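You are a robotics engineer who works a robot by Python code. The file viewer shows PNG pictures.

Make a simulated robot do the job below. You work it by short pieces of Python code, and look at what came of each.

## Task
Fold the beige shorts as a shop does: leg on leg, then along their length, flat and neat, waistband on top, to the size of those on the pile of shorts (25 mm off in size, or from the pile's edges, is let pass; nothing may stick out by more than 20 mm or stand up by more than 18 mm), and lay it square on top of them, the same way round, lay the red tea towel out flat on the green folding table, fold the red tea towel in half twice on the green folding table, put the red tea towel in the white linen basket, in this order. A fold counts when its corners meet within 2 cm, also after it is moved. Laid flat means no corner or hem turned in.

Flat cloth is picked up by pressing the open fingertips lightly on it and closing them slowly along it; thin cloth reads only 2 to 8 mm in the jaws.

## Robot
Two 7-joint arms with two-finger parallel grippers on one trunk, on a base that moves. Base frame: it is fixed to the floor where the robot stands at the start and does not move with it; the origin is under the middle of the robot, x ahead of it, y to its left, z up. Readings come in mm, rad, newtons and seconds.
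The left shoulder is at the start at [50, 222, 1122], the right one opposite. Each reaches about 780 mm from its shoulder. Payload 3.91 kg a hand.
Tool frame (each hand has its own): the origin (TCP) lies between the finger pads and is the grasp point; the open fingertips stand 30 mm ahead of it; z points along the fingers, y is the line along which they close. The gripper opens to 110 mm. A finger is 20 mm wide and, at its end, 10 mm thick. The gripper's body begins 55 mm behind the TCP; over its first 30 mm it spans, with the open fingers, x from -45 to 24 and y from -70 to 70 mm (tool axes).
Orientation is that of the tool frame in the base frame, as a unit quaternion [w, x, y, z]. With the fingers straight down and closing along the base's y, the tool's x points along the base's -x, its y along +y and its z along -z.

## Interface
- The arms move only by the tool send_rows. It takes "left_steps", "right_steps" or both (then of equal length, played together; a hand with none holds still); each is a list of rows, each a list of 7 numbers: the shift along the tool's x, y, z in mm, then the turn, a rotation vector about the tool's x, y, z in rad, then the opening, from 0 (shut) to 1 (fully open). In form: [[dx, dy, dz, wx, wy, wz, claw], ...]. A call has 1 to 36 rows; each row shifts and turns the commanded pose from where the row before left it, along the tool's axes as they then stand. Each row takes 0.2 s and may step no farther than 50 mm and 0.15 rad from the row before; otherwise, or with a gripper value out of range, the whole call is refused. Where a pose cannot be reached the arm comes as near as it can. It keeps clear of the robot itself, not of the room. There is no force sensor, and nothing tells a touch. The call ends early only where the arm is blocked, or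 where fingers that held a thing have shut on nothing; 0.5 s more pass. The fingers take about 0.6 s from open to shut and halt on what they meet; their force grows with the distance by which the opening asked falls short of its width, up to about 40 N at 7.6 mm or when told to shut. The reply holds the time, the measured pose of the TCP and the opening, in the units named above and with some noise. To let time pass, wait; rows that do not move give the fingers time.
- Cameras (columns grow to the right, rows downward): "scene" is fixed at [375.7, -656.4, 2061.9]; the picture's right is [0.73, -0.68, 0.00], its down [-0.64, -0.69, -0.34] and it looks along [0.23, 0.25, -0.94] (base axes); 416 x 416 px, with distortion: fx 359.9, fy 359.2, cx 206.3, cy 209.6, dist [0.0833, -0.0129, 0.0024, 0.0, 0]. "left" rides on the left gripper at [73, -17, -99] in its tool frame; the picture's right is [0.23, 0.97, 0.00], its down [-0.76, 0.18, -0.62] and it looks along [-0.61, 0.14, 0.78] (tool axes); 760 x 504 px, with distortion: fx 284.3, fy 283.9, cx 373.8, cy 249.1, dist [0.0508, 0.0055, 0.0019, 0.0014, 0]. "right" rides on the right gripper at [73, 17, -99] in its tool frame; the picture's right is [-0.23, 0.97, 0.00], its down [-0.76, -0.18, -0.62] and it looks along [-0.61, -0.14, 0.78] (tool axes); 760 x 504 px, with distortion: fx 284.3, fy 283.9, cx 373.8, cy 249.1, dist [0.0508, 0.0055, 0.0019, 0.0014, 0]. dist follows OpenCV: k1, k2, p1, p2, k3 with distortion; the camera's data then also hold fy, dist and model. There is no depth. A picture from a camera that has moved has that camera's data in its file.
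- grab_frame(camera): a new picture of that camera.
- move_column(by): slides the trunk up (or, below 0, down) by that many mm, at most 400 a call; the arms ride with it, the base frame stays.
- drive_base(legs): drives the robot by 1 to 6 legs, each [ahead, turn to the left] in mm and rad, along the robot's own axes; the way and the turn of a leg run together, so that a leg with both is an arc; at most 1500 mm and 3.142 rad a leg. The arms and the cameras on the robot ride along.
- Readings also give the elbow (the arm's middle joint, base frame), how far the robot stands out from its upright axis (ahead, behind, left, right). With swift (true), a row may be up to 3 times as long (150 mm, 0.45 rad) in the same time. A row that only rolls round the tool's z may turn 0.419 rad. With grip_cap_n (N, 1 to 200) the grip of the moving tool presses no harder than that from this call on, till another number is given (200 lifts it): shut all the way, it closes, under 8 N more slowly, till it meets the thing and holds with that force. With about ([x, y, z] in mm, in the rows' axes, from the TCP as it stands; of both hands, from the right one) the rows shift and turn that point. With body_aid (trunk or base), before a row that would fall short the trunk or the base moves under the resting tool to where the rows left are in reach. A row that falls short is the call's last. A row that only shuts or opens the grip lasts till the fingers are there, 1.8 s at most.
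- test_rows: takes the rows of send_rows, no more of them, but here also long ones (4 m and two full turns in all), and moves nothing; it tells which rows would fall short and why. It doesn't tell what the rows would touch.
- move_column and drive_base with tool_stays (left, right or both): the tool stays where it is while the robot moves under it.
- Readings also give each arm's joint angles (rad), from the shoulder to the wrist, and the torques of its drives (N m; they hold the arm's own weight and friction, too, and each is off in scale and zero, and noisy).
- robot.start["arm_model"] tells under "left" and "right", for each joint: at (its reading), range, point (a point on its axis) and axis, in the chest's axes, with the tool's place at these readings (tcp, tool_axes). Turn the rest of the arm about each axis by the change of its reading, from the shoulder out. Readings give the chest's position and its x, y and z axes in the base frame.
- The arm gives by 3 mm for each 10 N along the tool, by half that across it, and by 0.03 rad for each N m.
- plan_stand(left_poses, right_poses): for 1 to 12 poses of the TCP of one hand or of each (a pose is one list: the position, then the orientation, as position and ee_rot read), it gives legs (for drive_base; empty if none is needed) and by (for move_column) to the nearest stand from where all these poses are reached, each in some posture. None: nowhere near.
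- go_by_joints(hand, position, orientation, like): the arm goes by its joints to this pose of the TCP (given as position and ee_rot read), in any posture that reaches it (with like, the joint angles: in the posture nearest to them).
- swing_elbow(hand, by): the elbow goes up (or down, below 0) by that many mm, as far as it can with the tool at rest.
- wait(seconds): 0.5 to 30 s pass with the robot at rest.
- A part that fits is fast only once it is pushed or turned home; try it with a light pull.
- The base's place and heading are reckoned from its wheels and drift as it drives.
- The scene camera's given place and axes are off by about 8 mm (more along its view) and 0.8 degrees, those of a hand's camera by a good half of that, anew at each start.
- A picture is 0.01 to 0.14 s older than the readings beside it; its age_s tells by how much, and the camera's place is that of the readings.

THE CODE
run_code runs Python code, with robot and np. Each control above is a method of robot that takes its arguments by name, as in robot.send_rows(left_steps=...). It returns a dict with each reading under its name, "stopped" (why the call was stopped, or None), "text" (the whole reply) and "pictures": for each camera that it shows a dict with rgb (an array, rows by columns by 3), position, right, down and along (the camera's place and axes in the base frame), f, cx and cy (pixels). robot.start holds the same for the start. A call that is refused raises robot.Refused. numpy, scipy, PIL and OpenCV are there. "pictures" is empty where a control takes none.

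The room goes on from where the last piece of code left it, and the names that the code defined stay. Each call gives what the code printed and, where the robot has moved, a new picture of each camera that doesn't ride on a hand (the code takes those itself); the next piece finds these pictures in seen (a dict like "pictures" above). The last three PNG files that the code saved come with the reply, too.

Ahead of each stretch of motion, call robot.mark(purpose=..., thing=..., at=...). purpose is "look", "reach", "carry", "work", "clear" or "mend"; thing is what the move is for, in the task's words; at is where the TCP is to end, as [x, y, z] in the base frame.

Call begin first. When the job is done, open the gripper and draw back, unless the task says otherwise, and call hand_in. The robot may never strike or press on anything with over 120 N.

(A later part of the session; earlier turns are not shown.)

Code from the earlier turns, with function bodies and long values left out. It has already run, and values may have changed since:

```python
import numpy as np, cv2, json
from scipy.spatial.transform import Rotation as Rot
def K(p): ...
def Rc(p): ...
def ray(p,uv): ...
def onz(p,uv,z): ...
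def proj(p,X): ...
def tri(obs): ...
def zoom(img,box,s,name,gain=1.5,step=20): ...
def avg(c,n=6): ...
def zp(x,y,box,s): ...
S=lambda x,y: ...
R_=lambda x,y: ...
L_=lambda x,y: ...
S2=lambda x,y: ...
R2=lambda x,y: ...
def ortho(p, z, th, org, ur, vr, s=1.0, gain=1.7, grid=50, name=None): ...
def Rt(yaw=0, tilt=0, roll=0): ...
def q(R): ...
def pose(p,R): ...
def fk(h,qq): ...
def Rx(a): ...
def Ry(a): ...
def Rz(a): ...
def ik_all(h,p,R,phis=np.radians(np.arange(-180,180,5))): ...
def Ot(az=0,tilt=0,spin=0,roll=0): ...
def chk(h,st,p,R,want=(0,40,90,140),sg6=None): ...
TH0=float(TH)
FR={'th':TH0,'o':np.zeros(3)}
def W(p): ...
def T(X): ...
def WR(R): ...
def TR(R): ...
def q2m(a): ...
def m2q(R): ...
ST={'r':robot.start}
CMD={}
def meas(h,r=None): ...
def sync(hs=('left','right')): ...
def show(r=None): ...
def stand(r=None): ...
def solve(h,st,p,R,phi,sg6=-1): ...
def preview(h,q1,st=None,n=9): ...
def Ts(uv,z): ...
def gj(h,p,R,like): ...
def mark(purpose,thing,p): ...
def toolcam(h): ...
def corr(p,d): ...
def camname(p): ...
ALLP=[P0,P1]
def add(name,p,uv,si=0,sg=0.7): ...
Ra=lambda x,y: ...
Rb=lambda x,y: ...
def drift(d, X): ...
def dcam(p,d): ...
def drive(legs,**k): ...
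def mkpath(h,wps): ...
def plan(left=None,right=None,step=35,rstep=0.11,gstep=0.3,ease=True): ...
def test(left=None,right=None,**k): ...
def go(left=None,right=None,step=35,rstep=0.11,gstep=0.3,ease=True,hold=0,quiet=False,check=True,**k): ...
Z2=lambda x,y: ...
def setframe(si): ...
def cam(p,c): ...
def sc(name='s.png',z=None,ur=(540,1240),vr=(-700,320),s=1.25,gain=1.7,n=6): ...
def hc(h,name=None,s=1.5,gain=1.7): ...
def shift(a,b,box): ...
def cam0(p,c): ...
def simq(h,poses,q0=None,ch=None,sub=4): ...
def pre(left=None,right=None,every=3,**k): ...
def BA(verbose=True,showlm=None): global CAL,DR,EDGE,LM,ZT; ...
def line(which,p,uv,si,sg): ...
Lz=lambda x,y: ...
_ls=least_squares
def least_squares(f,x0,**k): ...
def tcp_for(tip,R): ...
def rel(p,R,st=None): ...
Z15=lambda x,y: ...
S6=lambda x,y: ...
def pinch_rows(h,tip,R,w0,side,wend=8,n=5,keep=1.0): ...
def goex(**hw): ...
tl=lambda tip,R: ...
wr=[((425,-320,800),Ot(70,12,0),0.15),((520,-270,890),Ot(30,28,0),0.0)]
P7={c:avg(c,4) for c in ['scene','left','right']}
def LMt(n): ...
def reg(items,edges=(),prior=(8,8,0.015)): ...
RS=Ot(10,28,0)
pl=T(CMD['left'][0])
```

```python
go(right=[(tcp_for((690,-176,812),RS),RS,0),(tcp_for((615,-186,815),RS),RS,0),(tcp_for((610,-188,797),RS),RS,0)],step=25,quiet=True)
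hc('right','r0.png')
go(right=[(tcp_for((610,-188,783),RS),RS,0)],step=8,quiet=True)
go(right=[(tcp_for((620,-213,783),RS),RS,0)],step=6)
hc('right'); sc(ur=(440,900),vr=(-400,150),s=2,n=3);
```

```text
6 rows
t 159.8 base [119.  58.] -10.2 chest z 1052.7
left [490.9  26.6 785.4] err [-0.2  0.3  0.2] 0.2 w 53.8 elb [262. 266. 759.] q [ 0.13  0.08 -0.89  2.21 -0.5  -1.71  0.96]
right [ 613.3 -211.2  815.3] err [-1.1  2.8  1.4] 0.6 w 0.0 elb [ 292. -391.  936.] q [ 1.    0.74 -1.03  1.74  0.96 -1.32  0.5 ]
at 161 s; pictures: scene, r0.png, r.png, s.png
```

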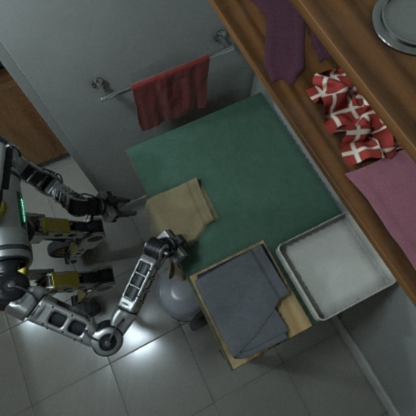

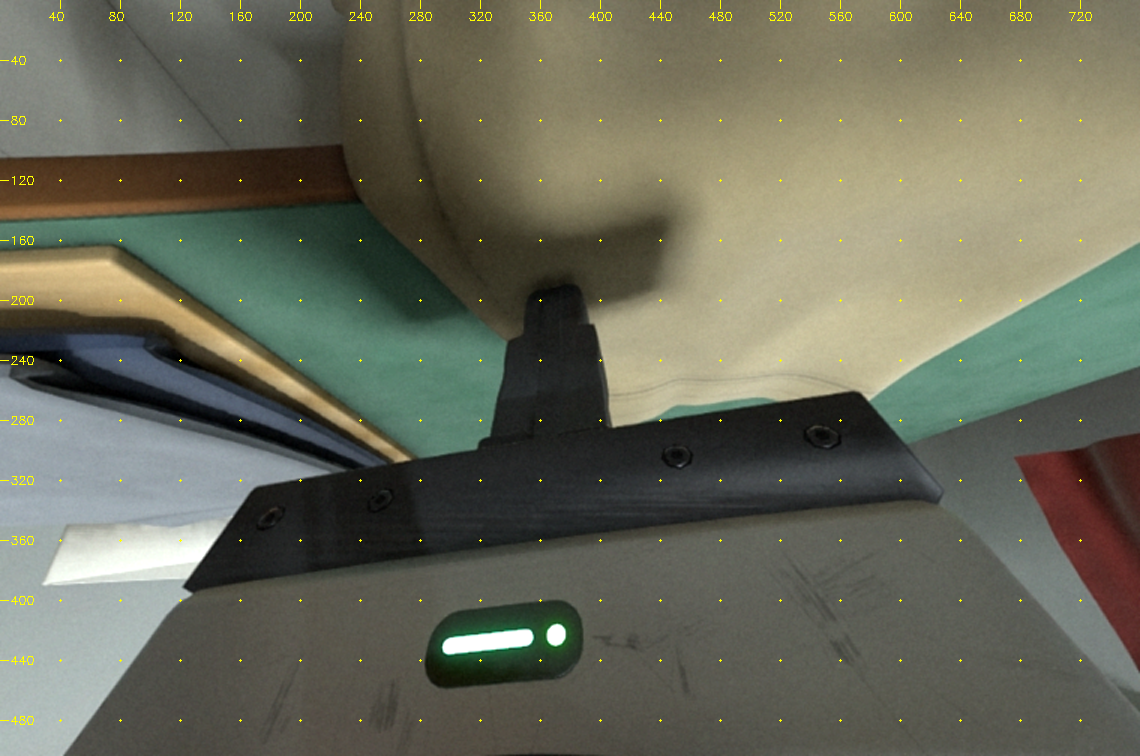

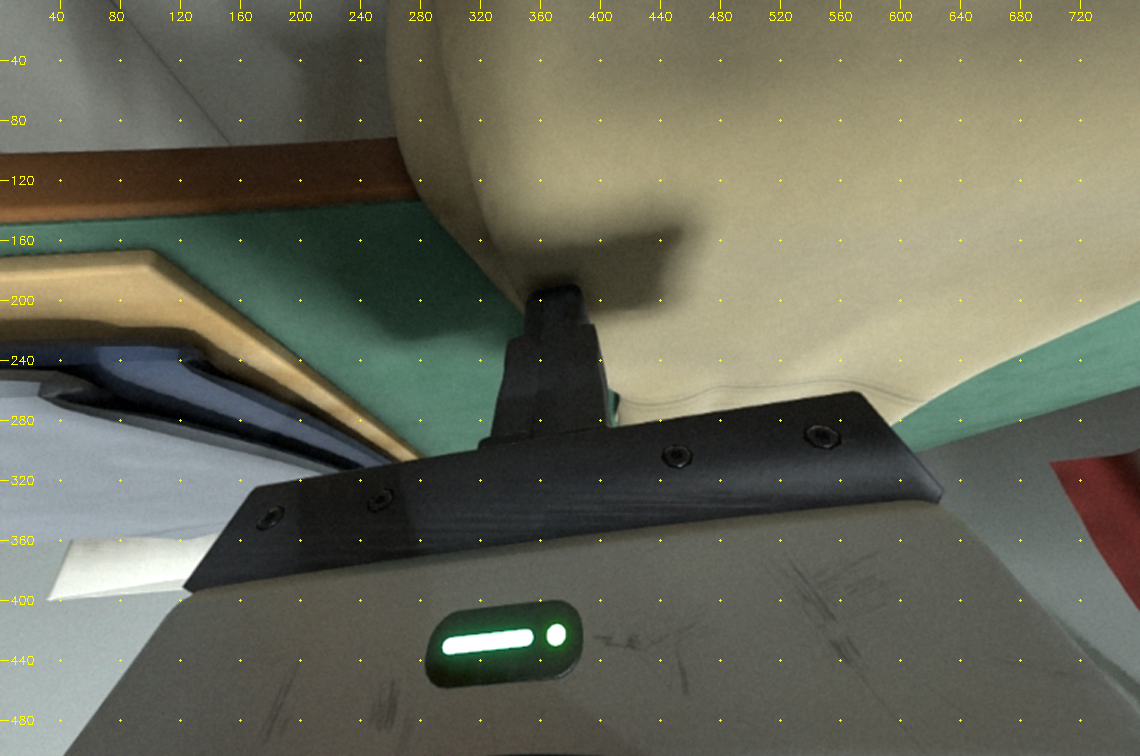

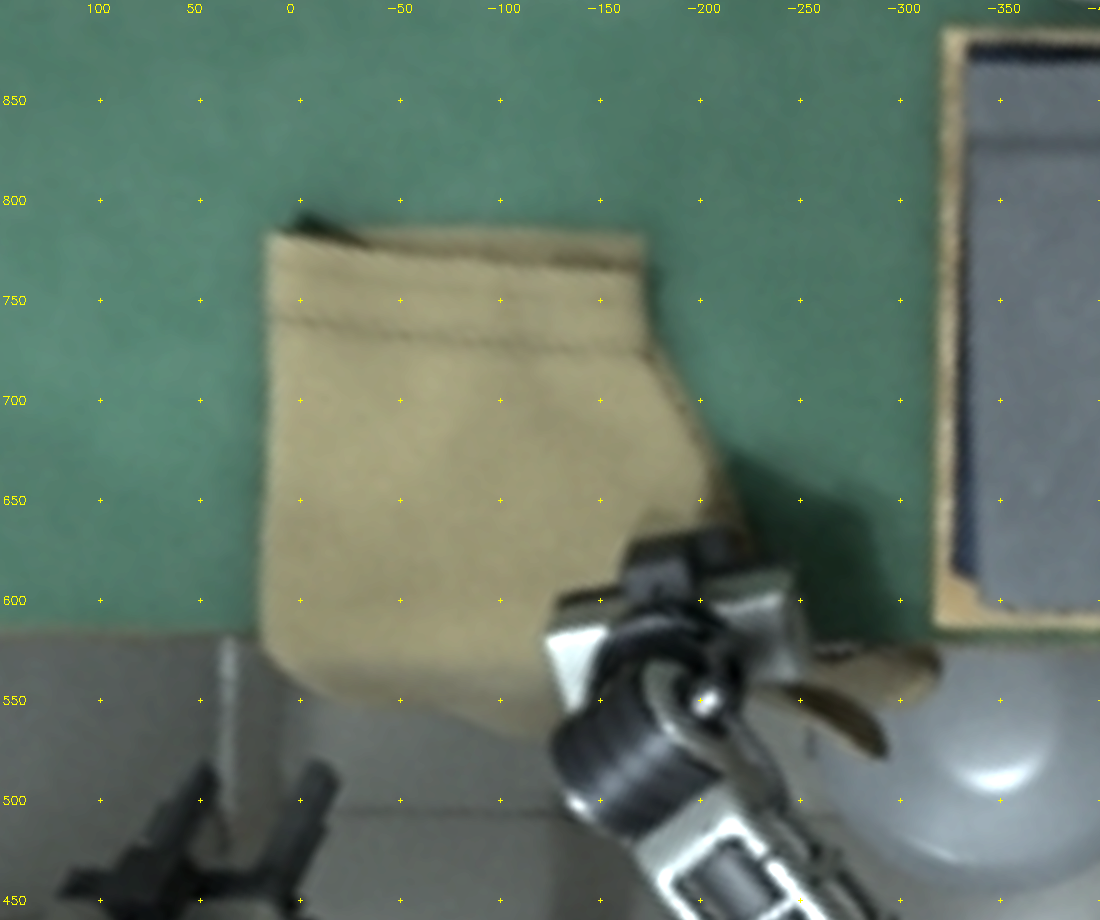

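```python
go(right=[(tcp_for((648,-209,782.4),RS),RS,0)],step=5)
hc('right'); sc(ur=(440,900),vr=(-400,150),s=2,n=3);
```

```text
7 rows
t 162.7 base [119.  58.] -10.2 chest z 1052.7
left [490.7  26.6 785.5] err [-0.4  0.3  0.3] 0.3 w 53.8 elb [262. 266. 759.] q [ 0.13  0.08 -0.89  2.21 -0.5  -1.71  0.96]
right [ 640.8 -210.3  815.1] err [-1.6 -0.4  1.8] 0.3 w 0.0 elb [ 312. -375.  937.] q [ 1.04  0.66 -1.04  1.61  0.96 -1.32  0.44]
at 163 s; pictures: scene, r.png, s.png
```

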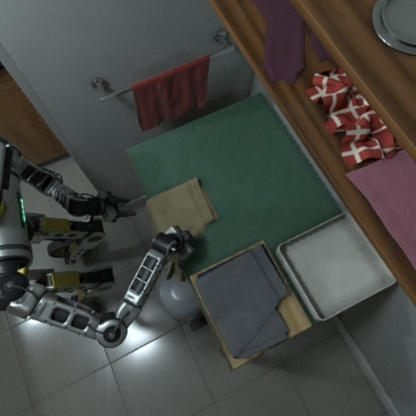

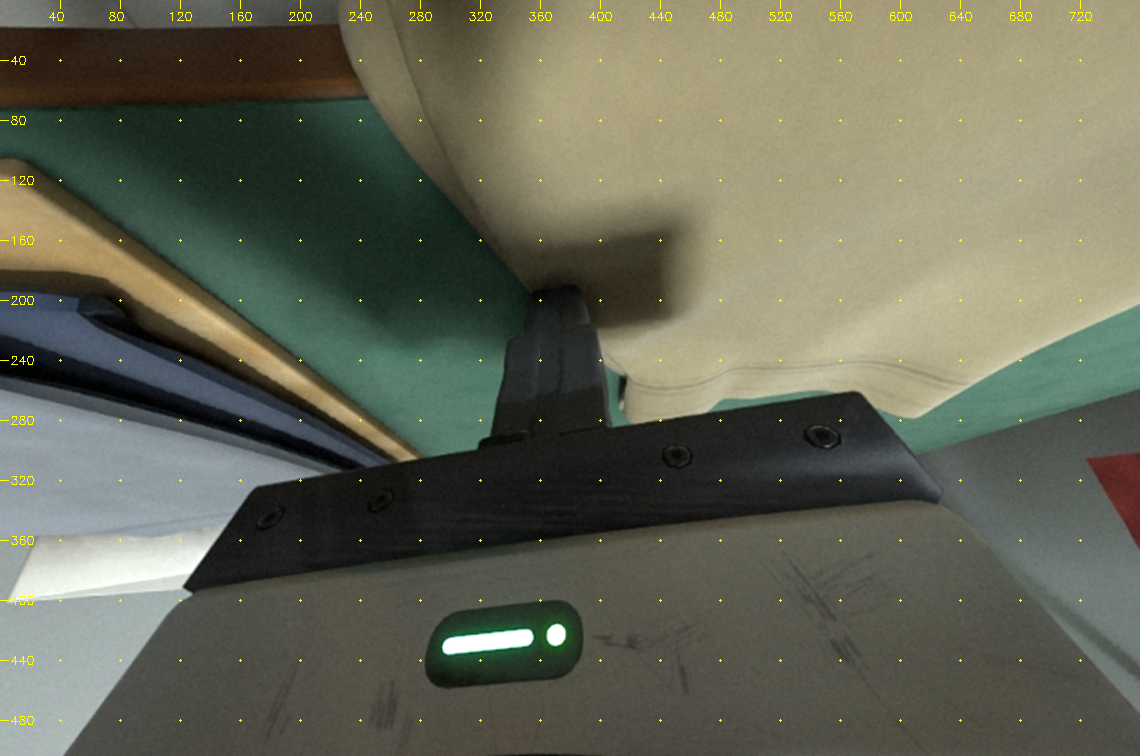

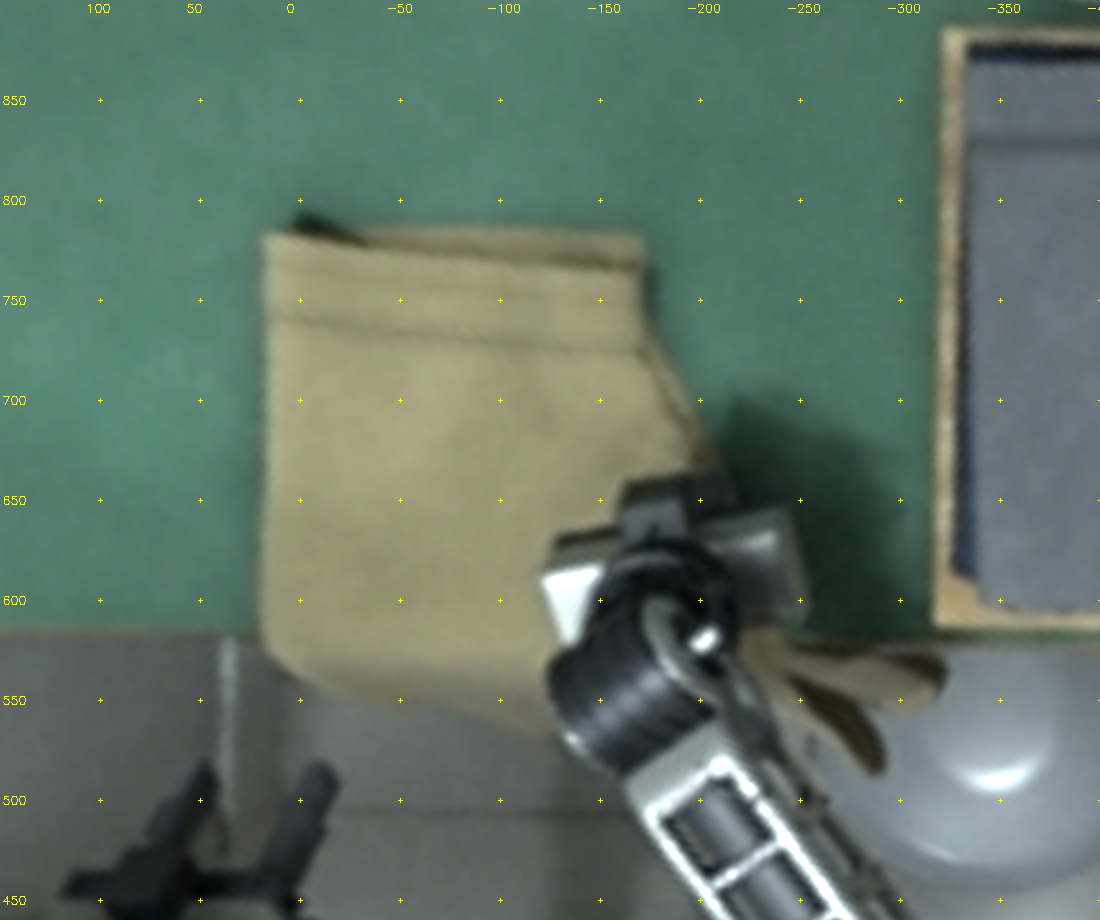

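```python
show()
```

```text
t 162.7 base [119.  58.] -10.2 chest z 1052.7
left [490.7  26.6 785.5] err [-0.4  0.3  0.3] 0.3 w 53.8 elb [262. 266. 759.] q [ 0.13  0.08 -0.89  2.21 -0.5  -1.71  0.96]
right [ 640.8 -210.3  815.1] err [-1.6 -0.4  1.8] 0.3 w 0.0 elb [ 312. -375.  937.] q [ 1.04  0.66 -1.04  1.61  0.96 -1.32  0.44]
at 163 s; pictures: none, as the robot has not moved
```

```python
from PIL import Image
p=avg('scene',6)
im=Image.fromarray(np.clip(p['rgb']*1.5,0,255).astype(np.uint8)).resize((1040,1040),Image.LANCZOS); im.save('s.png')
pl=hc('left','l.png'); pr=hc('right','r.png')
```

```text
at 163 s; pictures: s.png, l.png, r.png
```

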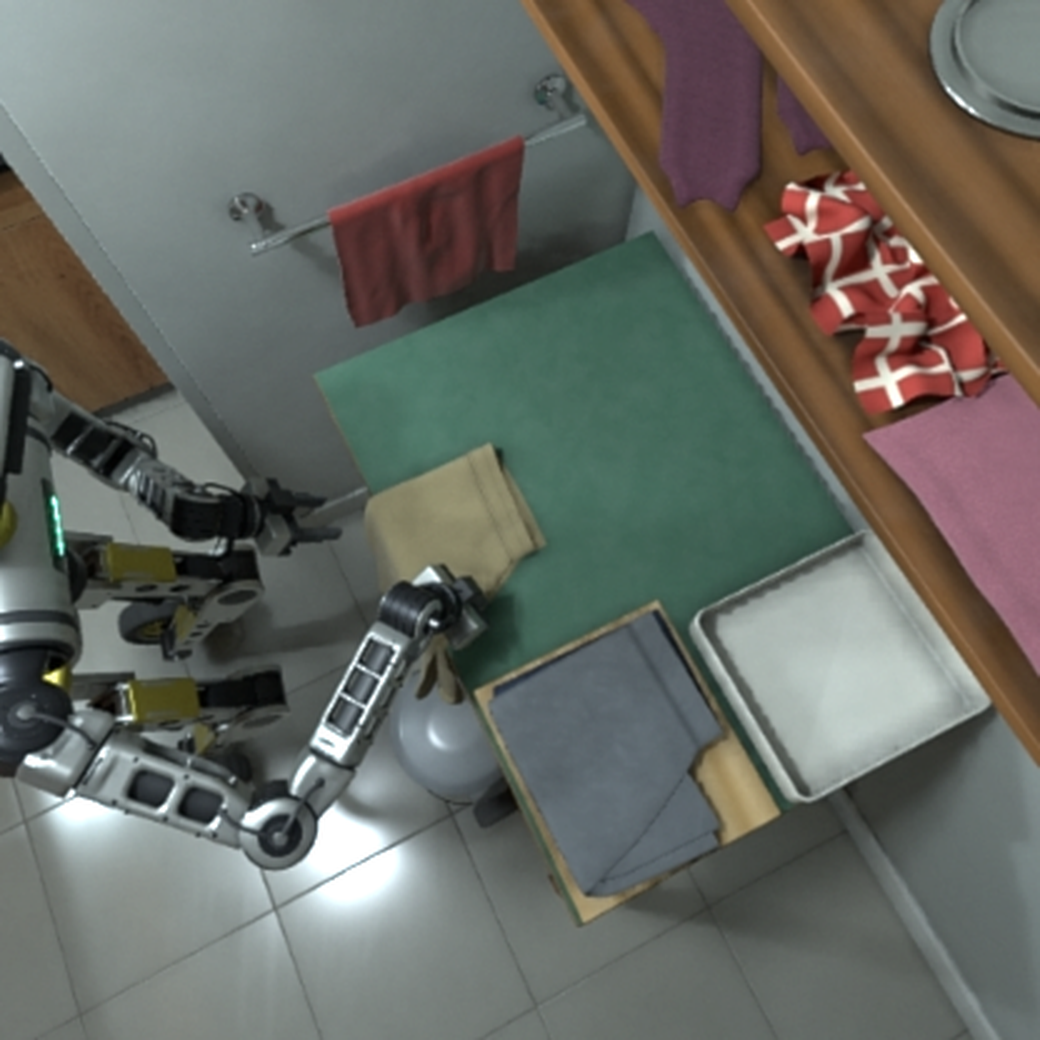

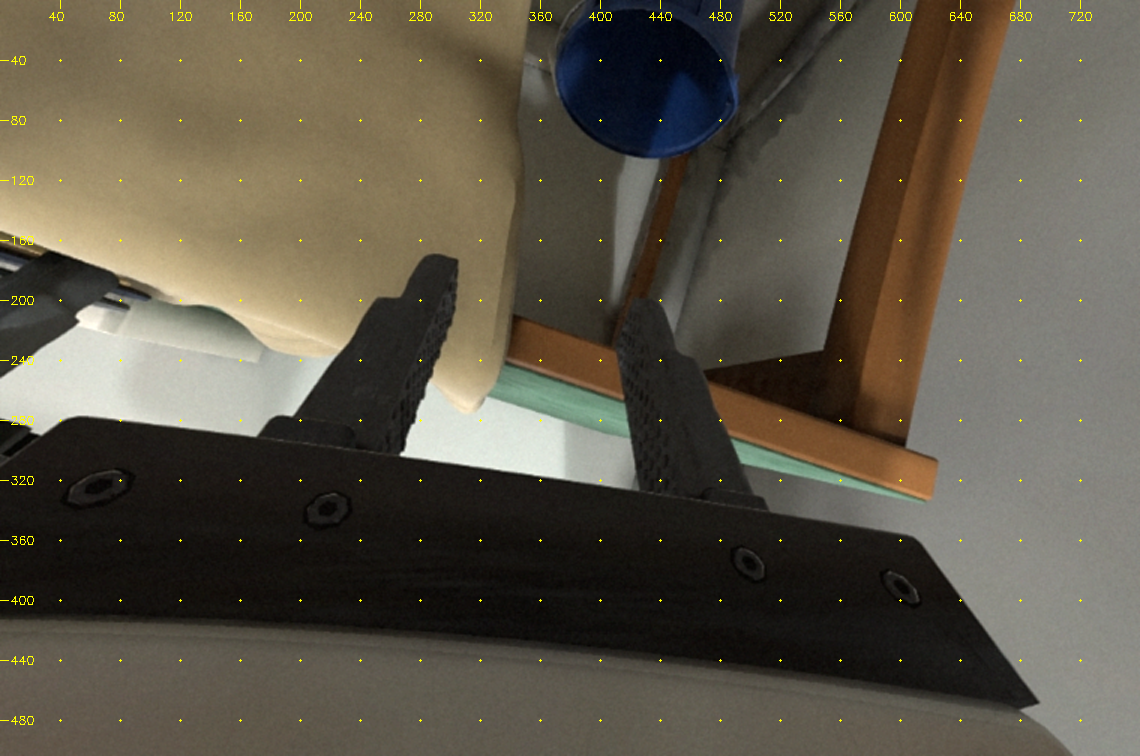

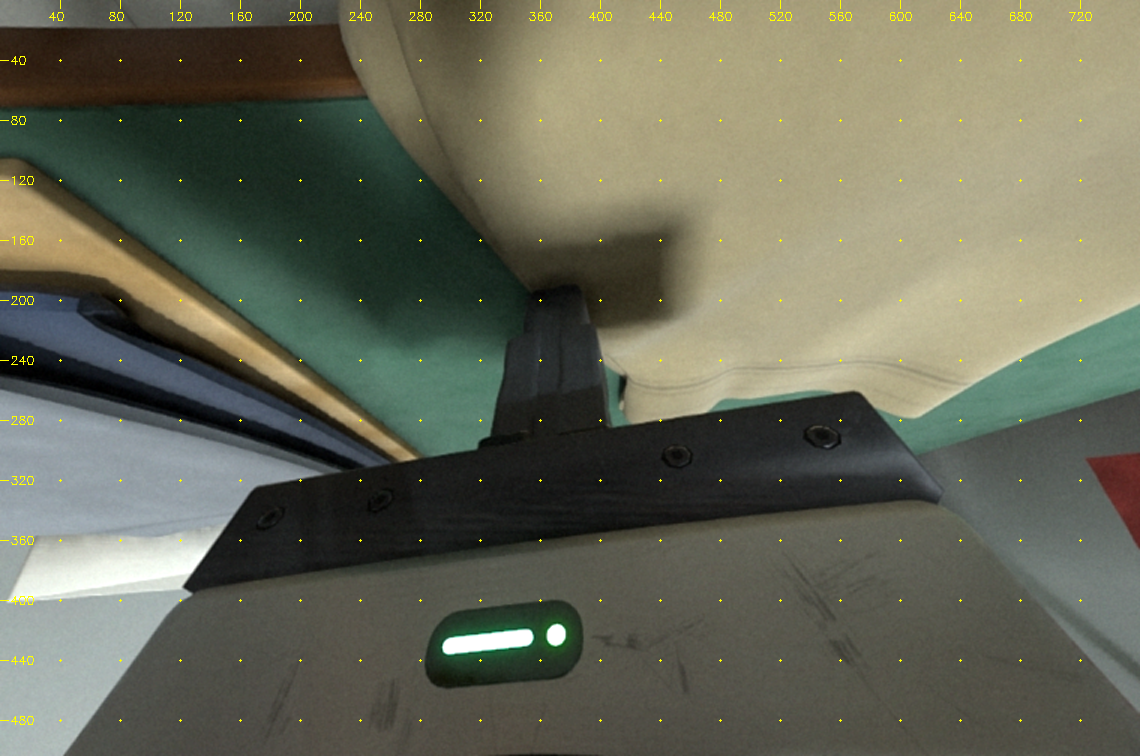

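```python
ps=sc('s.png',z=ZT+6,ur=(520,900),vr=(-380,80),s=2.4,gain=1.8,n=12)
p=avg('right',4); zoom(p,(220,120,520,300),4,'r.png',1.4,20)
p2=avg('left',4); zoom(p2,(100,120,400,300),4,'l.png',1.4,20)
```

```text
at 163 s; pictures: s.png, r.png, l.png
```

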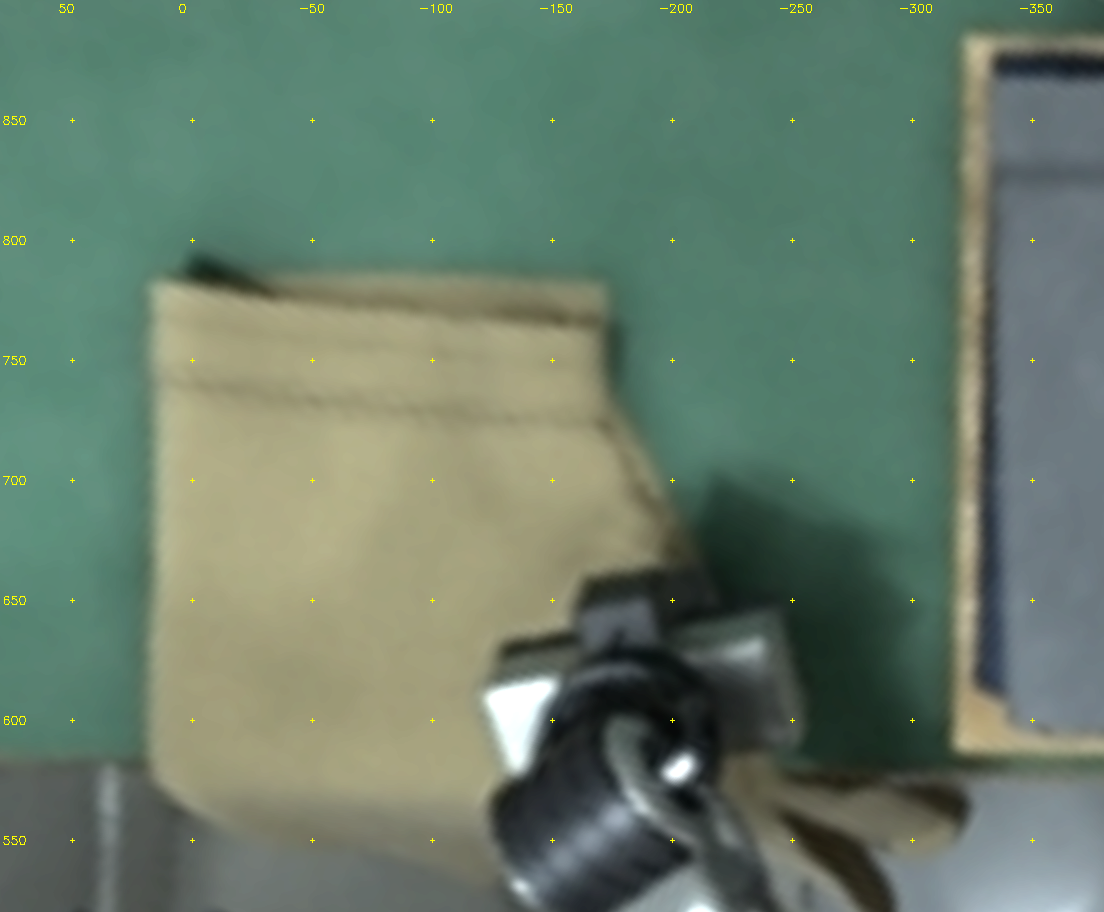

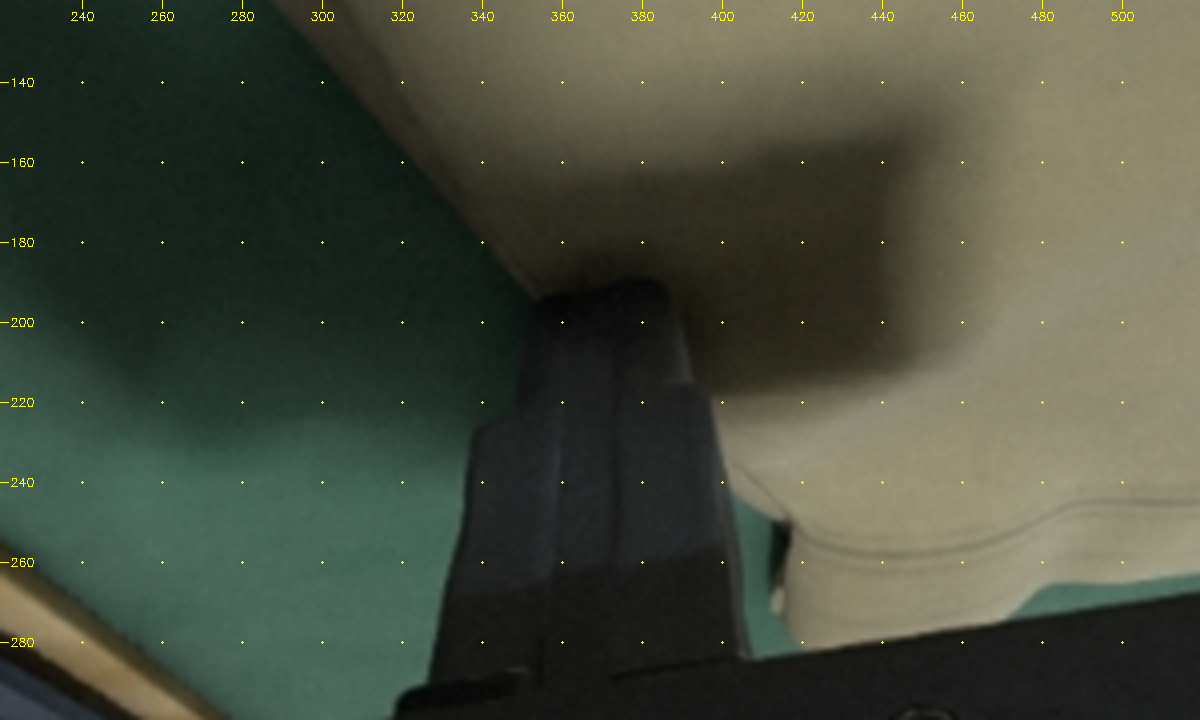

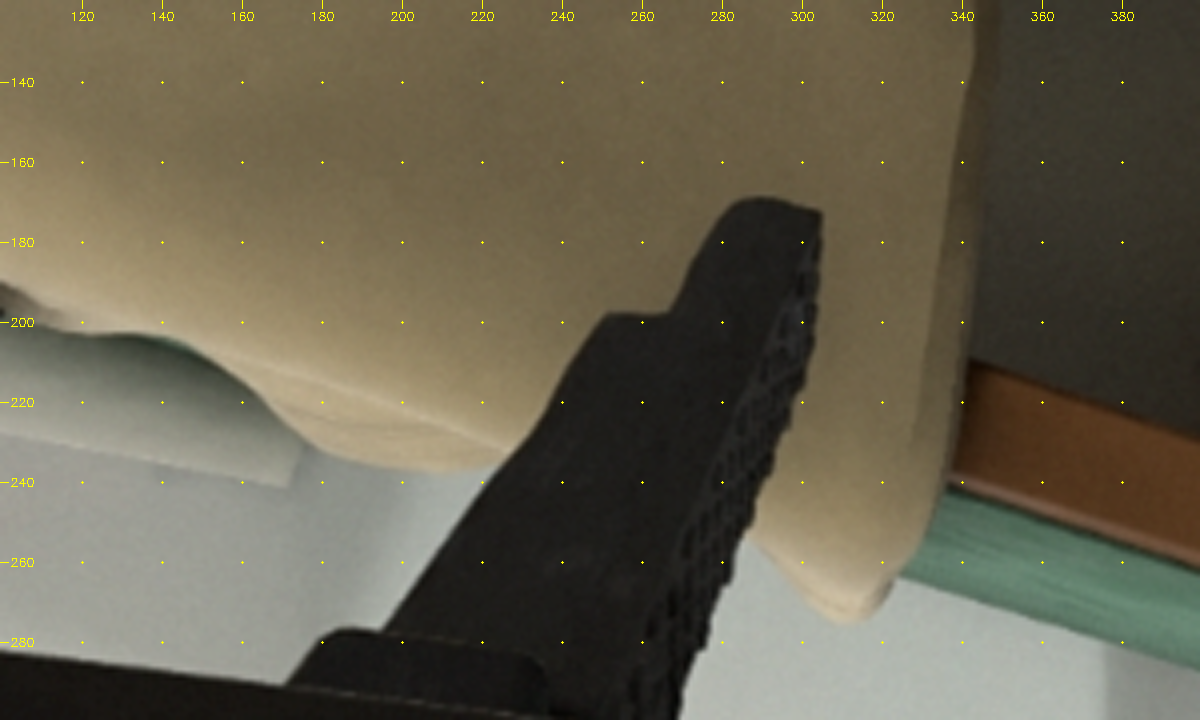

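```python
st=stand(); print(st)
for h in ['left','right']:
    print(h,[np.round(j['range'],2).tolist() for j in robot.start['arm_model'][h]['joints']] if 'joints' in robot.start['arm_model'][h] else robot.start['arm_model'][h].keys())
print(ps['position'])
for az in (-50,-65,-80):
    chk('left',st,(568,12,725),Ot(az,90,180))
for az in (50,65,80):
    chk('right',st,(555,-262,725),Ot(az,90,180))
chk('right',st,(650,-187,814),Ot(110,10,180))
```

```text
(np.float64(120.31736672848636), np.float64(58.888810303323865), np.float64(-10.191370082149742), np.float64(1052.7))
left dict_keys(['at', 'range', 'point', 'axis', 'slides', 'tcp', 'tool_axes'])
right dict_keys(['at', 'range', 'point', 'axis', 'slides', 'tcp', 'tool_axes'])
[ 535.788 -531.814 2060.015]
left (np.float64(120.31736672848636), np.float64(58.888810303323865), np.float64(-10.191370082149742), np.float64(1052.7)) (568, 12, 725) d=419
     -A phi [(-25, 25), (35, 125)]
        at 0 [-0.15  0.04 -0.26  1.69  1.65 -0.44  1.48] [186. 279. 756.]
        at 40 [ 0.12  0.48 -0.81  1.69 -2.22 -0.17 -0.5 ] [276. 383. 785.]
        at 90 [ 0.85  0.65 -1.83  1.69 -1.36 -0.81 -0.79] [418. 397. 884.]
        at 125 [ 1.28  0.4  -2.47  1.69 -1.05 -1.24 -0.6 ] [486. 325. 957.]
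     +A phi [(-25, 30), (40, 125)]
        at 0 [-0.15  0.04 -0.26  1.69 -1.49  0.44 -1.66] [186. 279. 756.]
        at 40 [ 0.12  0.48 -0.81  1.69  0.92  0.17  2.64] [276. 383. 785.]
        at 90 [ 0.85  0.65 -1.83  1.69  1.79  0.81  2.35] [418. 397. 884.]
        at 125 [ 1.28  0.4  -2.47  1.69  2.09  1.24  2.54] [486. 325. 957.]
left (np.float64(120.31736672848636), np.float64(58.888810303323865), np.float64(-10.191370082149742), np.float64(1052.7)) (568, 12, 725) d=438
     -A phi [(-25, 45), (65, 130)]
        at 0 [-0.05  0.01 -0.12  1.59  1.6  -0.84  1.53] [213. 268. 754.]
        at 40 [ 0.14  0.46 -0.67  1.59  2.4  -0.38  1.17] [282. 378. 785.]
        at 90 [ 0.8   0.7  -1.68  1.59 -1.94 -0.56 -0.27] [409. 412. 884.]
        at 130 [ 1.31  0.46 -2.47  1.59 -1.4  -1.06 -0.34] [485. 341. 967.]
     +A phi [(-25, 65), (85, 130)]
        at 0 [-0.05  0.01 -0.12  1.59 -1.54  0.84 -1.61] [213. 268. 754.]
        at 40 [ 0.14  0.46 -0.67  1.59 -0.74  0.38 -1.98] [282. 378. 785.]
        at 90 [ 0.8   0.7  -1.68  1.59  1.2   0.56  2.87] [409. 412. 884.]
        at 130 [ 1.31  0.46 -2.47  1.59  1.74  1.06  2.8 ] [485. 341. 967.]
left (np.float64(120.31736672848636), np.float64(58.888810303323865), np.float64(-10.191370082149742), np.float64(1052.7)) (568, 12, 725) d=467
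     -A phi [(-30, 60), (90, 135)]
        at 0 [ 0.09 -0.   -0.03  1.43  1.59 -1.19  1.52] [255. 259. 758.]
        at 40 [ 0.23  0.42 -0.6   1.43  2.23 -0.75  1.34] [307. 364. 788.]
        at 90 [ 0.81  0.68 -1.6   1.43 -2.67 -0.61  0.43] [413. 407. 885.]
        at 135 [ 1.34  0.44 -2.5   1.43 -1.77 -1.03  0.01] [488. 337. 974.]
     +A phi [(-30, 105)]
        at 0 [ 0.09 -0.   -0.03  1.43 -1.55  1.19 -1.62] [255. 259. 758.]
        at 40 [ 0.23  0.42 -0.6   1.43 -0.92  0.75 -1.8 ] [307. 364. 788.]
        at 90 [ 0.81  0.68 -1.6   1.43  0.48  0.61 -2.71] [413. 407. 885.]
        at 105 [ 1.02  0.65 -1.93  1.43  0.85  0.72 -2.93] [443. 394. 917.]
right (np.float64(120.31736672848636), np.float64(58.888810303323865), np.float64(-10.191370082149742), np.float64(1052.7)) (555, -262, 725) d=506
     -A phi [(-40, 70), (105, 145)]
        at 0 [ 0.25  0.13  0.47  1.2   1.57 -1.54  1.48] [ 209. -231.  772.]
        at 40 [ 0.17  0.5  -0.09  1.2   2.18 -1.16  1.36] [ 168. -320.  798.]
        at 105 [ 0.74  0.95 -1.46  1.2  -2.8  -0.97  0.67] [ 215. -419.  915.]
        at 140 [ 1.24  0.84 -2.37  1.2  -2.14 -1.18  0.36] [ 284. -411.  972.]
     +A phi [(-40, 145)]
        at 0 [ 0.25  0.13  0.47  1.2  -1.57  1.54 -1.66] [ 209. -231.  772.]
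        at 40 [ 0.17  0.5  -0.09  1.2  -0.96  1.16 -1.79] [ 168. -320.  798.]
        at 90 [ 0.5   0.91 -1.05  1.2   0.02  0.94 -2.29] [ 193. -407.  885.]
        at 140 [ 1.24  0.84 -2.37  1.2   1.    1.18 -2.78] [ 284. -411.  972.]
right (np.float64(120.31736672848636), np.float64(58.888810303323865), np.float64(-10.191370082149742), np.float64(1052.7)) (555, -262, 725) d=544
     -A phi [(-20, 75), (120, 145)]
        at 0 [ 0.43  0.22  0.43  0.9   1.53 -1.79  1.38] [ 254. -264.  798.]
        at 40 [ 0.4   0.51 -0.19  0.9   2.15 -1.49  1.3 ] [ 223. -329.  819.]
        at 75 [ 0.55  0.73 -0.84  0.9   2.74 -1.32  1.09] [ 228. -377.  863.]
        at 140 [ 1.18  0.73 -2.31  0.9  -2.4  -1.4   0.61] [ 303. -390.  953.]
     +A phi [(-20, 145)]
        at 0 [ 0.43  0.22  0.43  0.9  -1.61  1.79 -1.76] [ 254. -264.  798.]
        at 40 [ 0.4   0.51 -0.19  0.9  -0.99  1.49 -1.84] [ 223. -329.  819.]
        at 90 [ 0.68  0.79 -1.16  0.9  -0.14  1.29 -2.17] [ 239. -391.  886.]
        at 140 [ 1.18  0.73 -2.31  0.9   0.74  1.4  -2.54] [ 303. -390.  953.]
right (np.float64(120.31736672848636), np.float64(58.888810303323865), np.float64(-10.191370082149742), np.float64(1052.7)) (555, -262, 725) d=582
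     -A phi [(10, 80), (130, 150)]
        at 10 [ 0.73  0.34  0.15  0.38  1.56 -1.95  1.13] [ 310. -305.  857.]
        at 40 [ 0.74  0.44 -0.36  0.38  2.06 -1.85  1.11] [ 304. -321.  864.]
        at 80 [ 0.84  0.53 -1.1   0.38  2.73 -1.76  1.01] [ 306. -337.  881.]
        at 140 [ 1.05  0.51 -2.23  0.38 -2.56 -1.78  0.81] [ 329. -338.  908.]
     +A phi [(10, 150)]
        at 10 [ 0.73  0.34  0.15  0.38 -1.58  1.95 -2.01] [ 310. -305.  857.]
        at 40 [ 0.74  0.44 -0.36  0.38 -1.08  1.85 -2.04] [ 304. -321.  864.]
        at 90 [ 0.87  0.54 -1.29  0.38 -0.25  1.75 -2.17] [ 309. -340.  886.]
        at 140 [ 1.05  0.51 -2.23  0.38  0.58  1.78 -2.33] [ 329. -338.  908.]
right (np.float64(120.31736672848636), np.float64(58.888810303323865), np.float64(-10.191370082149742), np.float64(1052.7)) (650, -187, 814) d=535
     -A phi [(30, 140)]
        at 30 [ 1.06  0.16 -0.52  0.98  0.74 -1.93  1.45] [ 385. -253.  923.]
        at 40 [ 1.11  0.23 -0.68  0.98  0.91 -1.87  1.51] [ 385. -270.  935.]
        at 90 [ 1.48  0.4  -1.58  0.98  1.7  -1.48  1.61] [ 390. -313. 1026.]
        at 140 [ 1.85  0.22 -2.48  0.98  2.54 -1.13  1.39] [ 403. -271. 1118.]
     +A phi [(30, 140)]
        at 30 [ 1.06  0.16 -0.52  0.98 -2.4   1.93 -1.7 ] [ 385. -253.  923.]
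        at 40 [ 1.11  0.23 -0.68  0.98 -2.23  1.87 -1.64] [ 385. -270.  935.]
        at 90 [ 1.48  0.4  -1.58  0.98 -1.44  1.48 -1.53] [ 390. -313. 1026.]
        at 140 [ 1.85  0.22 -2.48  0.98 -0.61  1.13 -1.75] [ 403. -271. 1118.]
at 163 s; pictures: none, as the robot has not moved
```

```python
print(np.round(robot.start['arm_model']['left']['range'],2).tolist())
print(np.round(robot.start['arm_model']['right']['range'],2).tolist())
LG=Ot(-55,90,180); RP=Ot(112,10,180); print(RP.round(2))
tipP=np.array([648,-186,784.5])
pP=tcp_for(tipP,RP); print(pP)
for sp in (90,-90):
    print('spin',sp)
    L=[((488,70,750),Ot(-28,68,sp),0.52),((510,92,716),LG,0.55),((538,60,716),LG,0.55)]
    Rr=[((640,-205,850),Ot(-35,12,0),0.25),(pP+[0,0,28],RP,0.47),(pP+[0,0,20],RP,0.47)]
    print(pre(L,Rr,every=4,rstep=0.14))
```

```text
[[-1.15, 2.97], [-0.4, 2.57], [-2.57, 2.57], [0.03, 2.51], [-2.86, 2.86], [-2.01, 2.01], [-3.0, 3.0]]
[[-1.15, 2.97], [-0.4, 2.57], [-2.57, 2.57], [0.03, 2.51], [-2.86, 2.86], [-2.01, 2.01], [-3.0, 3.0]]
[[-0.37  0.93 -0.07]
 [ 0.91  0.37  0.16]
 [ 0.17 -0.   -0.98]]
[ 646.447 -182.156  815.694]
spin 90
l 0 tcp [490.  30. 783.] wr [356.  53. 915.] elb [253. 272. 758.] [ 0.09  0.09 -0.87  2.23 -0.48 -1.67  1.01] 0
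l 4 tcp [487.  52. 767.] wr [346. 112. 879.] elb [185. 319. 760.] [-0.17  0.2  -0.68  2.32 -0.38 -1.23  1.41] 0
l 8 tcp [488.  68. 752.] wr [335. 149. 831.] elb [118. 333. 776.] [-0.42  0.19 -0.5   2.28 -0.34 -0.71  1.8 ] 0
l 12 tcp [490.  77. 738.] wr [353. 190. 804.] elb [129. 372. 785.] [-0.42  0.32 -0.39  2.22  0.11 -0.49  2.06] 0
l 16 tcp [496.  85. 723.] wr [377. 227. 765.] elb [179. 433. 806.] [-0.31  0.58 -0.48  2.06  0.63 -0.15  2.3 ] 0
l 20 tcp [509.  92. 716.] wr [400. 247. 718.] elb [269. 472. 843.] [ 0.04  0.84 -0.95  1.85  0.86  0.4   2.81] 0
l 22 tcp [538.  60. 716.] wr [429. 216. 716.] elb [290. 444. 825.] [ 0.15  0.73 -0.98  1.76  0.86  0.34  2.85] 0
r 0 tcp [ 642. -210.  817.] wr [ 557. -222.  986.] elb [ 314. -372.  938.] [ 1.05  0.65 -1.04  1.6   0.94 -1.34  0.5 ] 0
r 4 tcp [ 641. -209.  838.] wr [ 576. -200. 1017.] elb [ 340. -352.  949.] [ 1.12  0.55 -1.02  1.53  0.92 -1.58  0.82] 0
r 8 tcp [ 640. -206.  850.] wr [ 603. -184. 1035.] elb [ 363. -327.  958.] [ 1.18  0.44 -1.01  1.4   0.93 -1.76  1.1 ] 0
r 12 tcp [ 641. -199.  850.] wr [ 624. -189. 1039.] elb [ 374. -310.  960.] [ 1.19  0.37 -0.95  1.26  0.98 -1.83  1.26] 0
r 16 tcp [ 644. -188.  848.] wr [ 644. -197. 1038.] elb [ 383. -294.  961.] [ 1.2   0.31 -0.89  1.13  1.03 -1.86  1.41] 0
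r 20 tcp [ 646. -182.  844.] wr [ 658. -212. 1031.] elb [ 388. -284.  960.] [ 1.2   0.27 -0.83  1.01  1.08 -1.87  1.54] 0
r 22 tcp [ 646. -182.  836.] wr [ 659. -213. 1023.] elb [ 387. -283.  957.] [ 1.19  0.27 -0.83  1.    1.08 -1.86  1.55] 0
23 rows: every row is in reach
{'stopped': None, 'text': 'every row is in reach', 'every row is in reach': '', 'pictures': {}}
spin -90
l 0 tcp [491.  28. 784.] wr [353.  45. 914.] elb [266. 273. 760.] [ 0.14  0.1  -0.92  2.21 -0.5  -1.71  0.92] 0
l 4 tcp [488.  43. 774.] wr [332.  66. 881.] elb [295. 332. 774.] [ 0.22  0.32 -1.11  2.24 -0.55 -1.62  0.65] 0
l 8 tcp [487.  56. 765.] wr [322.  99. 850.] elb [322. 383. 801.] [ 0.32  0.53 -1.29  2.26 -0.6  -1.48  0.37] 0
l 12 tcp [487.  66. 755.] wr [327. 137. 827.] elb [345. 425. 838.] [ 0.44  0.71 -1.46  2.26 -0.64 -1.29  0.06] 0
l 16 tcp [489.  74. 743.] wr [330. 165. 793.] elb [355. 445. 861.] [ 0.52  0.8  -1.61  2.19 -0.85 -1.15 -0.21] 0
l 20 tcp [493.  82. 729.] wr [342. 196. 747.] elb [360. 454. 874.] [ 0.58  0.85 -1.74  2.04 -1.21 -1.04 -0.37] 0
l 24 tcp [501.  89. 718.] wr [375. 230. 719.] elb [371. 461. 892.] [ 0.68  0.89 -1.83  1.9  -1.52 -0.92 -0.52] 0
l 28 tcp [538.  60. 716.] wr [429. 216. 716.] elb [396. 440. 895.] [ 0.79  0.81 -1.84  1.76 -1.62 -0.79 -0.61] 0
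r 0 tcp [ 642. -210.  816.] wr [ 556. -223.  984.] elb [ 313. -373.  938.] [ 1.04  0.65 -1.04  1.6   0.95 -1.33  0.48] 0
r 4 tcp [ 642. -209.  831.] wr [ 567. -208. 1006.] elb [ 330. -361.  945.] [ 1.1   0.59 -1.03  1.57  0.93 -1.49  0.7 ] 0
r 8 tcp [ 641. -208.  843.] wr [ 582. -195. 1023.] elb [ 346. -346.  952.] [ 1.14  0.52 -1.02  1.5   0.93 -1.63  0.89] 0
r 12 tcp [ 640. -206.  849.] wr [ 600. -186. 1034.] elb [ 361. -330.  958.] [ 1.18  0.45 -1.01  1.41  0.93 -1.75  1.07] 0
r 16 tcp [ 640. -202.  850.] wr [ 618. -187. 1038.] elb [ 371. -315.  960.] [ 1.19  0.39 -0.97  1.3   0.96 -1.82  1.22] 0
r 20 tcp [ 643. -193.  849.] wr [ 637. -193. 1039.] elb [ 380. -300.  960.] [ 1.2   0.33 -0.92  1.18  1.01 -1.85  1.35] 0
r 24 tcp [ 646. -184.  846.] wr [ 653. -203. 1035.] elb [ 386. -287.  961.] [ 1.2   0.28 -0.86  1.06  1.06 -1.87  1.48] 0
r 28 tcp [ 646. -182.  836.] wr [ 659. -213. 1023.] elb [ 387. -283.  957.] [ 1.19  0.27 -0.83  1.    1.08 -1.85  1.55] 0
29 rows: every row is in reach
{'stopped': None, 'text': 'every row is in reach', 'every row is in reach': '', 'pictures': {}}
at 163 s; pictures: scene
```

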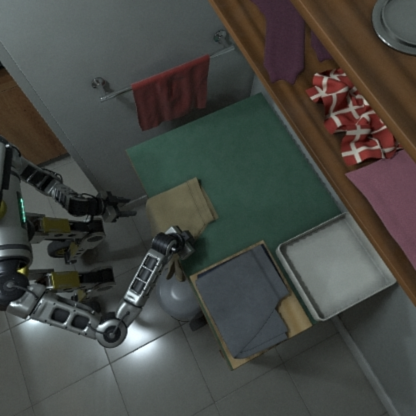

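```python
def segd(a,b,c):
    a,b,c=[np.array(x[:2],float) for x in (a,b,c)]; t=np.clip((c-a)@(b-a)/((b-a)@(b-a)),0,1); return np.linalg.norm(a+t*(b-a)-c)
rng=np.random.default_rng(0); res=[]
import time; t0=time.time()
for it in range(250):
    sg=rng.choice([-1,1]); f1=rng.uniform(0,70); f2=rng.uniform(max(f1,60),175)
    w1=((rng.uniform(480,505),rng.uniform(10,70),rng.uniform(716,770)),Ot(rng.uniform(-45,10),rng.uniform(55,90),sg*f1),0.52)
    w2=((rng.uniform(490,515),rng.uniform(40,95),rng.uniform(705,735)),Ot(rng.uniform(-60,-10),rng.uniform(75,100),sg*f2),0.55)
    L=[w1,w2,((535,64,716),LG,0.55)]
    out,poses=plan(L,None,rstep=0.14); s=simq('left',poses['left'])
    cl=min(segd(x[1],x[2],(389,355)) for x in s)
    res.append((cl,len(s),max(x[4] for x in s),s[-1][0].round(2),s[-1][1].round(),L,sg,f1,f2))
    if time.time()-t0>60: break
res.sort(key=lambda x:-x[0]+2*x[1])
for x in res[:8]: print(round(x[0]),x[1],round(x[2],1),x[3],x[4],x[6],round(x[7]),round(x[8]))
```

```text
113 25 167.0 [-0.27  0.16 -0.17  1.77  1.83 -0.59  1.39] [161. 323. 764.] 1 40 71
42 23 0.0 [ 0.1   0.73 -0.92  1.77  0.76  0.33  2.92] [280. 445. 823.] 1 21 109
42 23 0.0 [ 0.1   0.73 -0.92  1.77  0.77  0.33  2.92] [280. 445. 823.] 1 58 154
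42 23 0.0 [ 0.1   0.73 -0.92  1.77  0.77  0.33  2.92] [280. 445. 823.] 1 65 111
42 23 0.0 [ 0.1   0.73 -0.92  1.77  0.77  0.33  2.92] [280. 445. 823.] 1 37 170
42 23 0.0 [ 0.1   0.73 -0.92  1.77  0.77  0.33  2.92] [280. 445. 823.] 1 54 147
42 23 0.0 [ 0.1   0.73 -0.92  1.77  0.77  0.33  2.92] [280. 445. 823.] 1 65 114
40 22 0.0 [ 0.12  0.74 -0.95  1.77  0.82  0.34  2.88] [285. 446. 825.] 1 65 108
at 163 s; pictures: none, as the robot has not moved
```

```python
LG=Ot(-60,90,180); pL=np.array([536,66,716.])
for sg in (-1,1):
    q,e,ph=solve('left',stand(),pL,LG,0,sg); print(sg,q.round(2),e.round(),ph)
    preview('left',q)
chk('left',(195,-520,0,1122),(605,-345,842),Ot(-68,90,180))
chk('left',(195,-520,0,1122),(800,-345,1040),Ot(-68,90,180))
chk('right',(195,-520,0,1122),(605,-615,842),Ot(68,90,180))
chk('right',(195,-520,0,1122),(800,-615,1040),Ot(68,90,180))
```

```text
-1 [-0.24 -0.    0.01  1.73  1.64 -0.89  1.47] [159. 277. 759.] 0.0
   0.0 tcp [491.  30. 785.] wrist [356.  46. 918.] elb [260. 267. 759.]
   0.12 tcp [486.  11. 747.] wrist [381.  55. 900.] elb [248. 268. 757.]
   0.25 tcp [475.  -6. 720.] wrist [404.  68. 879.] elb [236. 269. 756.]
   0.38 tcp [466. -20. 704.] wrist [423.  86. 855.] elb [224. 270. 755.]
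   0.5 tcp [462. -28. 700.] wrist [438. 109. 830.] elb [211. 271. 754.]
   0.62 tcp [468. -26. 704.] wrist [448. 135. 802.] elb [199. 272. 755.]
   0.75 tcp [484. -12. 712.] wrist [452. 164. 773.] elb [186. 274. 755.]
   0.88 tcp [509.  18. 717.] wrist [450. 197. 744.] elb [173. 275. 757.]
   1.0 tcp [536.  66. 716.] wrist [441. 231. 716.] elb [159. 277. 759.]
1 [-0.24 -0.    0.01  1.73 -1.51  0.89 -1.67] [159. 277. 759.] 0.0
   0.0 tcp [491.  30. 785.] wrist [356.  46. 918.] elb [260. 267. 759.]
   0.12 tcp [544.  32. 805.] wrist [381.  55. 900.] elb [248. 268. 757.]
   0.25 tcp [584.  42. 826.] wrist [404.  68. 879.] elb [236. 269. 756.]
   0.38 tcp [609.  52. 842.] wrist [423.  86. 855.] elb [224. 270. 755.]
   0.5 tcp [620.  58. 848.] wrist [438. 109. 830.] elb [211. 271. 754.]
   0.62 tcp [618.  59. 839.] wrist [448. 135. 802.] elb [199. 272. 755.]
   0.75 tcp [604.  57. 812.] wrist [452. 164. 773.] elb [186. 274. 755.]
   0.88 tcp [577.  58. 769.] wrist [450. 197. 744.] elb [173. 275. 757.]
   1.0 tcp [536.  66. 716.] wrist [441. 231. 716.] elb [159. 277. 759.]
left (195, -520, 0, 1122) (605, -345, 842) d=422
     -A phi [(-25, 75), (105, 135)]
        at 0 [ 0.02  0.01  0.42  1.67  1.58 -1.61  1.7 ] [ 271. -286.  825.]
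        at 40 [-0.07  0.51 -0.04  1.67  2.08 -1.1   1.57] [ 246. -154.  861.]
        at 75 [ 0.11  0.93 -0.59  1.67  2.73 -0.79  1.15] [282. -66. 938.]
        at 135 [ 1.46  0.96 -2.49  1.67 -2.19 -1.02  0.19] [ 422.  -61. 1085.]
     +A phi [(-25, 130)]
        at 0 [ 0.02  0.01  0.42  1.67 -1.57  1.61 -1.44] [ 271. -286.  825.]
        at 40 [-0.07  0.51 -0.04  1.67 -1.07  1.1  -1.58] [ 246. -154.  861.]
        at 90 [ 0.36  1.07 -0.98  1.67 -0.04  0.75 -2.27] [311. -45. 978.]
        at 130 [ 1.38  1.01 -2.36  1.67  0.86  0.96 -2.91] [ 410.  -53. 1076.]
left (195, -520, 0, 1122) (800, -345, 1040) d=507
     -A phi [(-140, -130), (-55, 70), (105, 130)]
        at 0 [ 0.81  0.19  0.18  1.19  1.52 -1.46  2.02] [ 469. -238.  935.]
        at 40 [ 0.86  0.57 -0.43  1.19  2.13 -1.08  1.92] [ 450. -145.  969.]
        at 105 [ 1.58  0.82 -1.88  1.19 -2.77 -0.87  1.2 ] [ 461.  -93. 1118.]
        at 130 [ 1.85  0.69 -2.44  1.19 -2.27 -1.02  0.95] [ 478. -119. 1174.]
     +A phi [(-140, -130), (-55, 130)]
        at 0 [ 0.81  0.19  0.18  1.19 -1.62  1.46 -1.12] [ 469. -238.  935.]
        at 40 [ 0.86  0.57 -0.43  1.19 -1.01  1.08 -1.23] [ 450. -145.  969.]
        at 90 [ 1.37  0.84 -1.51  1.19  0.03  0.84 -1.75] [ 454.  -89. 1080.]
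        at 130 [ 1.85  0.69 -2.44  1.19  0.88  1.02 -2.19] [ 478. -119. 1174.]
right (195, -520, 0, 1122) (605, -615, 842) d=405
     -A phi [(-25, 70), (95, 130)]
        at 0 [-0.05 -0.01  0.17  1.75  1.54 -1.36  1.71] [ 250. -743.  824.]
        at 40 [-0.01  0.51 -0.31  1.75  2.05 -0.83  1.57] [ 261. -883.  860.]
        at 95 [ 0.76  0.98 -1.52  1.75 -2.69 -0.56  0.44] [ 372. -978.  991.]
        at 130 [ 1.43  0.79 -2.45  1.75 -1.94 -0.92 -0.03] [ 460. -944. 1076.]
     +A phi [(-25, 105)]
        at 0 [-0.05 -0.01  0.17  1.75 -1.6   1.36 -1.44] [ 250. -743.  824.]
        at 40 [-0.01  0.51 -0.31  1.75 -1.09  0.83 -1.57] [ 261. -883.  860.]
        at 90 [ 0.64  0.97 -1.36  1.75  0.29  0.54 -2.58] [ 359. -977.  977.]
        at 105 [ 0.99  0.97 -1.83  1.75  0.73  0.64 -2.9 ] [ 398. -976. 1017.]
right (195, -520, 0, 1122) (800, -615, 1040) d=493
     -A phi [(-135, -135), (-40, 70), (100, 135)]
        at 0 [ 0.77  0.07  0.07  1.28  1.44 -1.32  2.07] [ 466. -765.  923.]
        at 40 [ 0.87  0.47 -0.53  1.28  2.03 -0.91  2.  ] [ 462. -867.  960.]
        at 100 [ 1.53  0.72 -1.78  1.28 -2.79 -0.66  1.18] [ 481. -924. 1107.]
        at 135 [ 1.9   0.53 -2.5   1.28 -2.02 -0.91  0.79] [ 500. -881. 1191.]
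     +A phi [(-135, -135), (-40, 135)]
        at 0 [ 0.77  0.07  0.07  1.28 -1.71  1.32 -1.07] [ 466. -765.  923.]
        at 40 [ 0.87  0.47 -0.53  1.28 -1.11  0.91 -1.14] [ 462. -867.  960.]
        at 90 [ 1.39  0.73 -1.55  1.28  0.08  0.64 -1.79] [ 476. -926. 1080.]
        at 135 [ 1.9   0.53 -2.5   1.28  1.12  0.91 -2.35] [ 500. -881. 1191.]
at 163 s; pictures: none, as the robot has not moved
```

```python
pL=np.array([533,70,716.])
q,e,ph=solve('left',stand(),pL,LG,0,-1)
mark('reach','beige shorts',(570,10,716))
gj('left',pL,LG,q)
pl=hc('left','l.png')
```

```text
Traceback (most recent call last):
  File "code76", line 4, in <module>
    gj('left',pL,LG,q)
    ~~^^^^^^^^^^^^^^^^
  File "code12", line 3, in gj
    r=robot.go_by_joints(hand=h,position=[float(x) for x in W(p)],orientation=m2q(WR(R)),like=[float(x) for x in like])
                                                                              ~~~^^^^^^^
  File "code10", line 10, in m2q
    def m2q(R): return q(Rot.from_matrix(R))
                       ~^^^^^^^^^^^^^^^^^^^^
TypeError: 'numpy.ndarray' object is not callable
at 163 s; pictures: none, as the robot has not moved
```

```python
qL=q.copy()
def q(r):
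    x=r.as_quat(); return [float(x[3]),float(x[0]),float(x[1]),float(x[2])]
def m2q(R):
    x=Rot.from_matrix(R).as_quat(); return [float(x[3]),float(x[0]),float(x[1]),float(x[2])]
print(m2q(CMD['left'][1]), {k:v for k,v in ST['r'].items() if 'left' in k and 'rot' in k})
gj('left',pL,LG,qL)
pl=hc('left','l.png')
```

```text
[0.3699618958869844, 0.10498918667063072, 0.9159056665742642, -0.11498815682973841] {'left_ee_rot': [0.372, 0.104, 0.915, -0.116]}
t 167.0 base [119.  58.] -10.2 chest z 1053.5
left [533.2  70.4 716.3] err [0.2 0.4 0.3] 0.2 w 53.8 elb [157. 279. 760.] q [-0.25  0.    0.03  1.74  1.65 -0.9   1.46]
right [ 641.1 -210.4  815.1] err [-1.3 -0.4  1.8] 0.3 w 0.0 elb [ 310. -375.  938.] q [ 1.04  0.66 -1.04  1.61  0.96 -1.31  0.44]
at 167 s; pictures: scene, l.png
```

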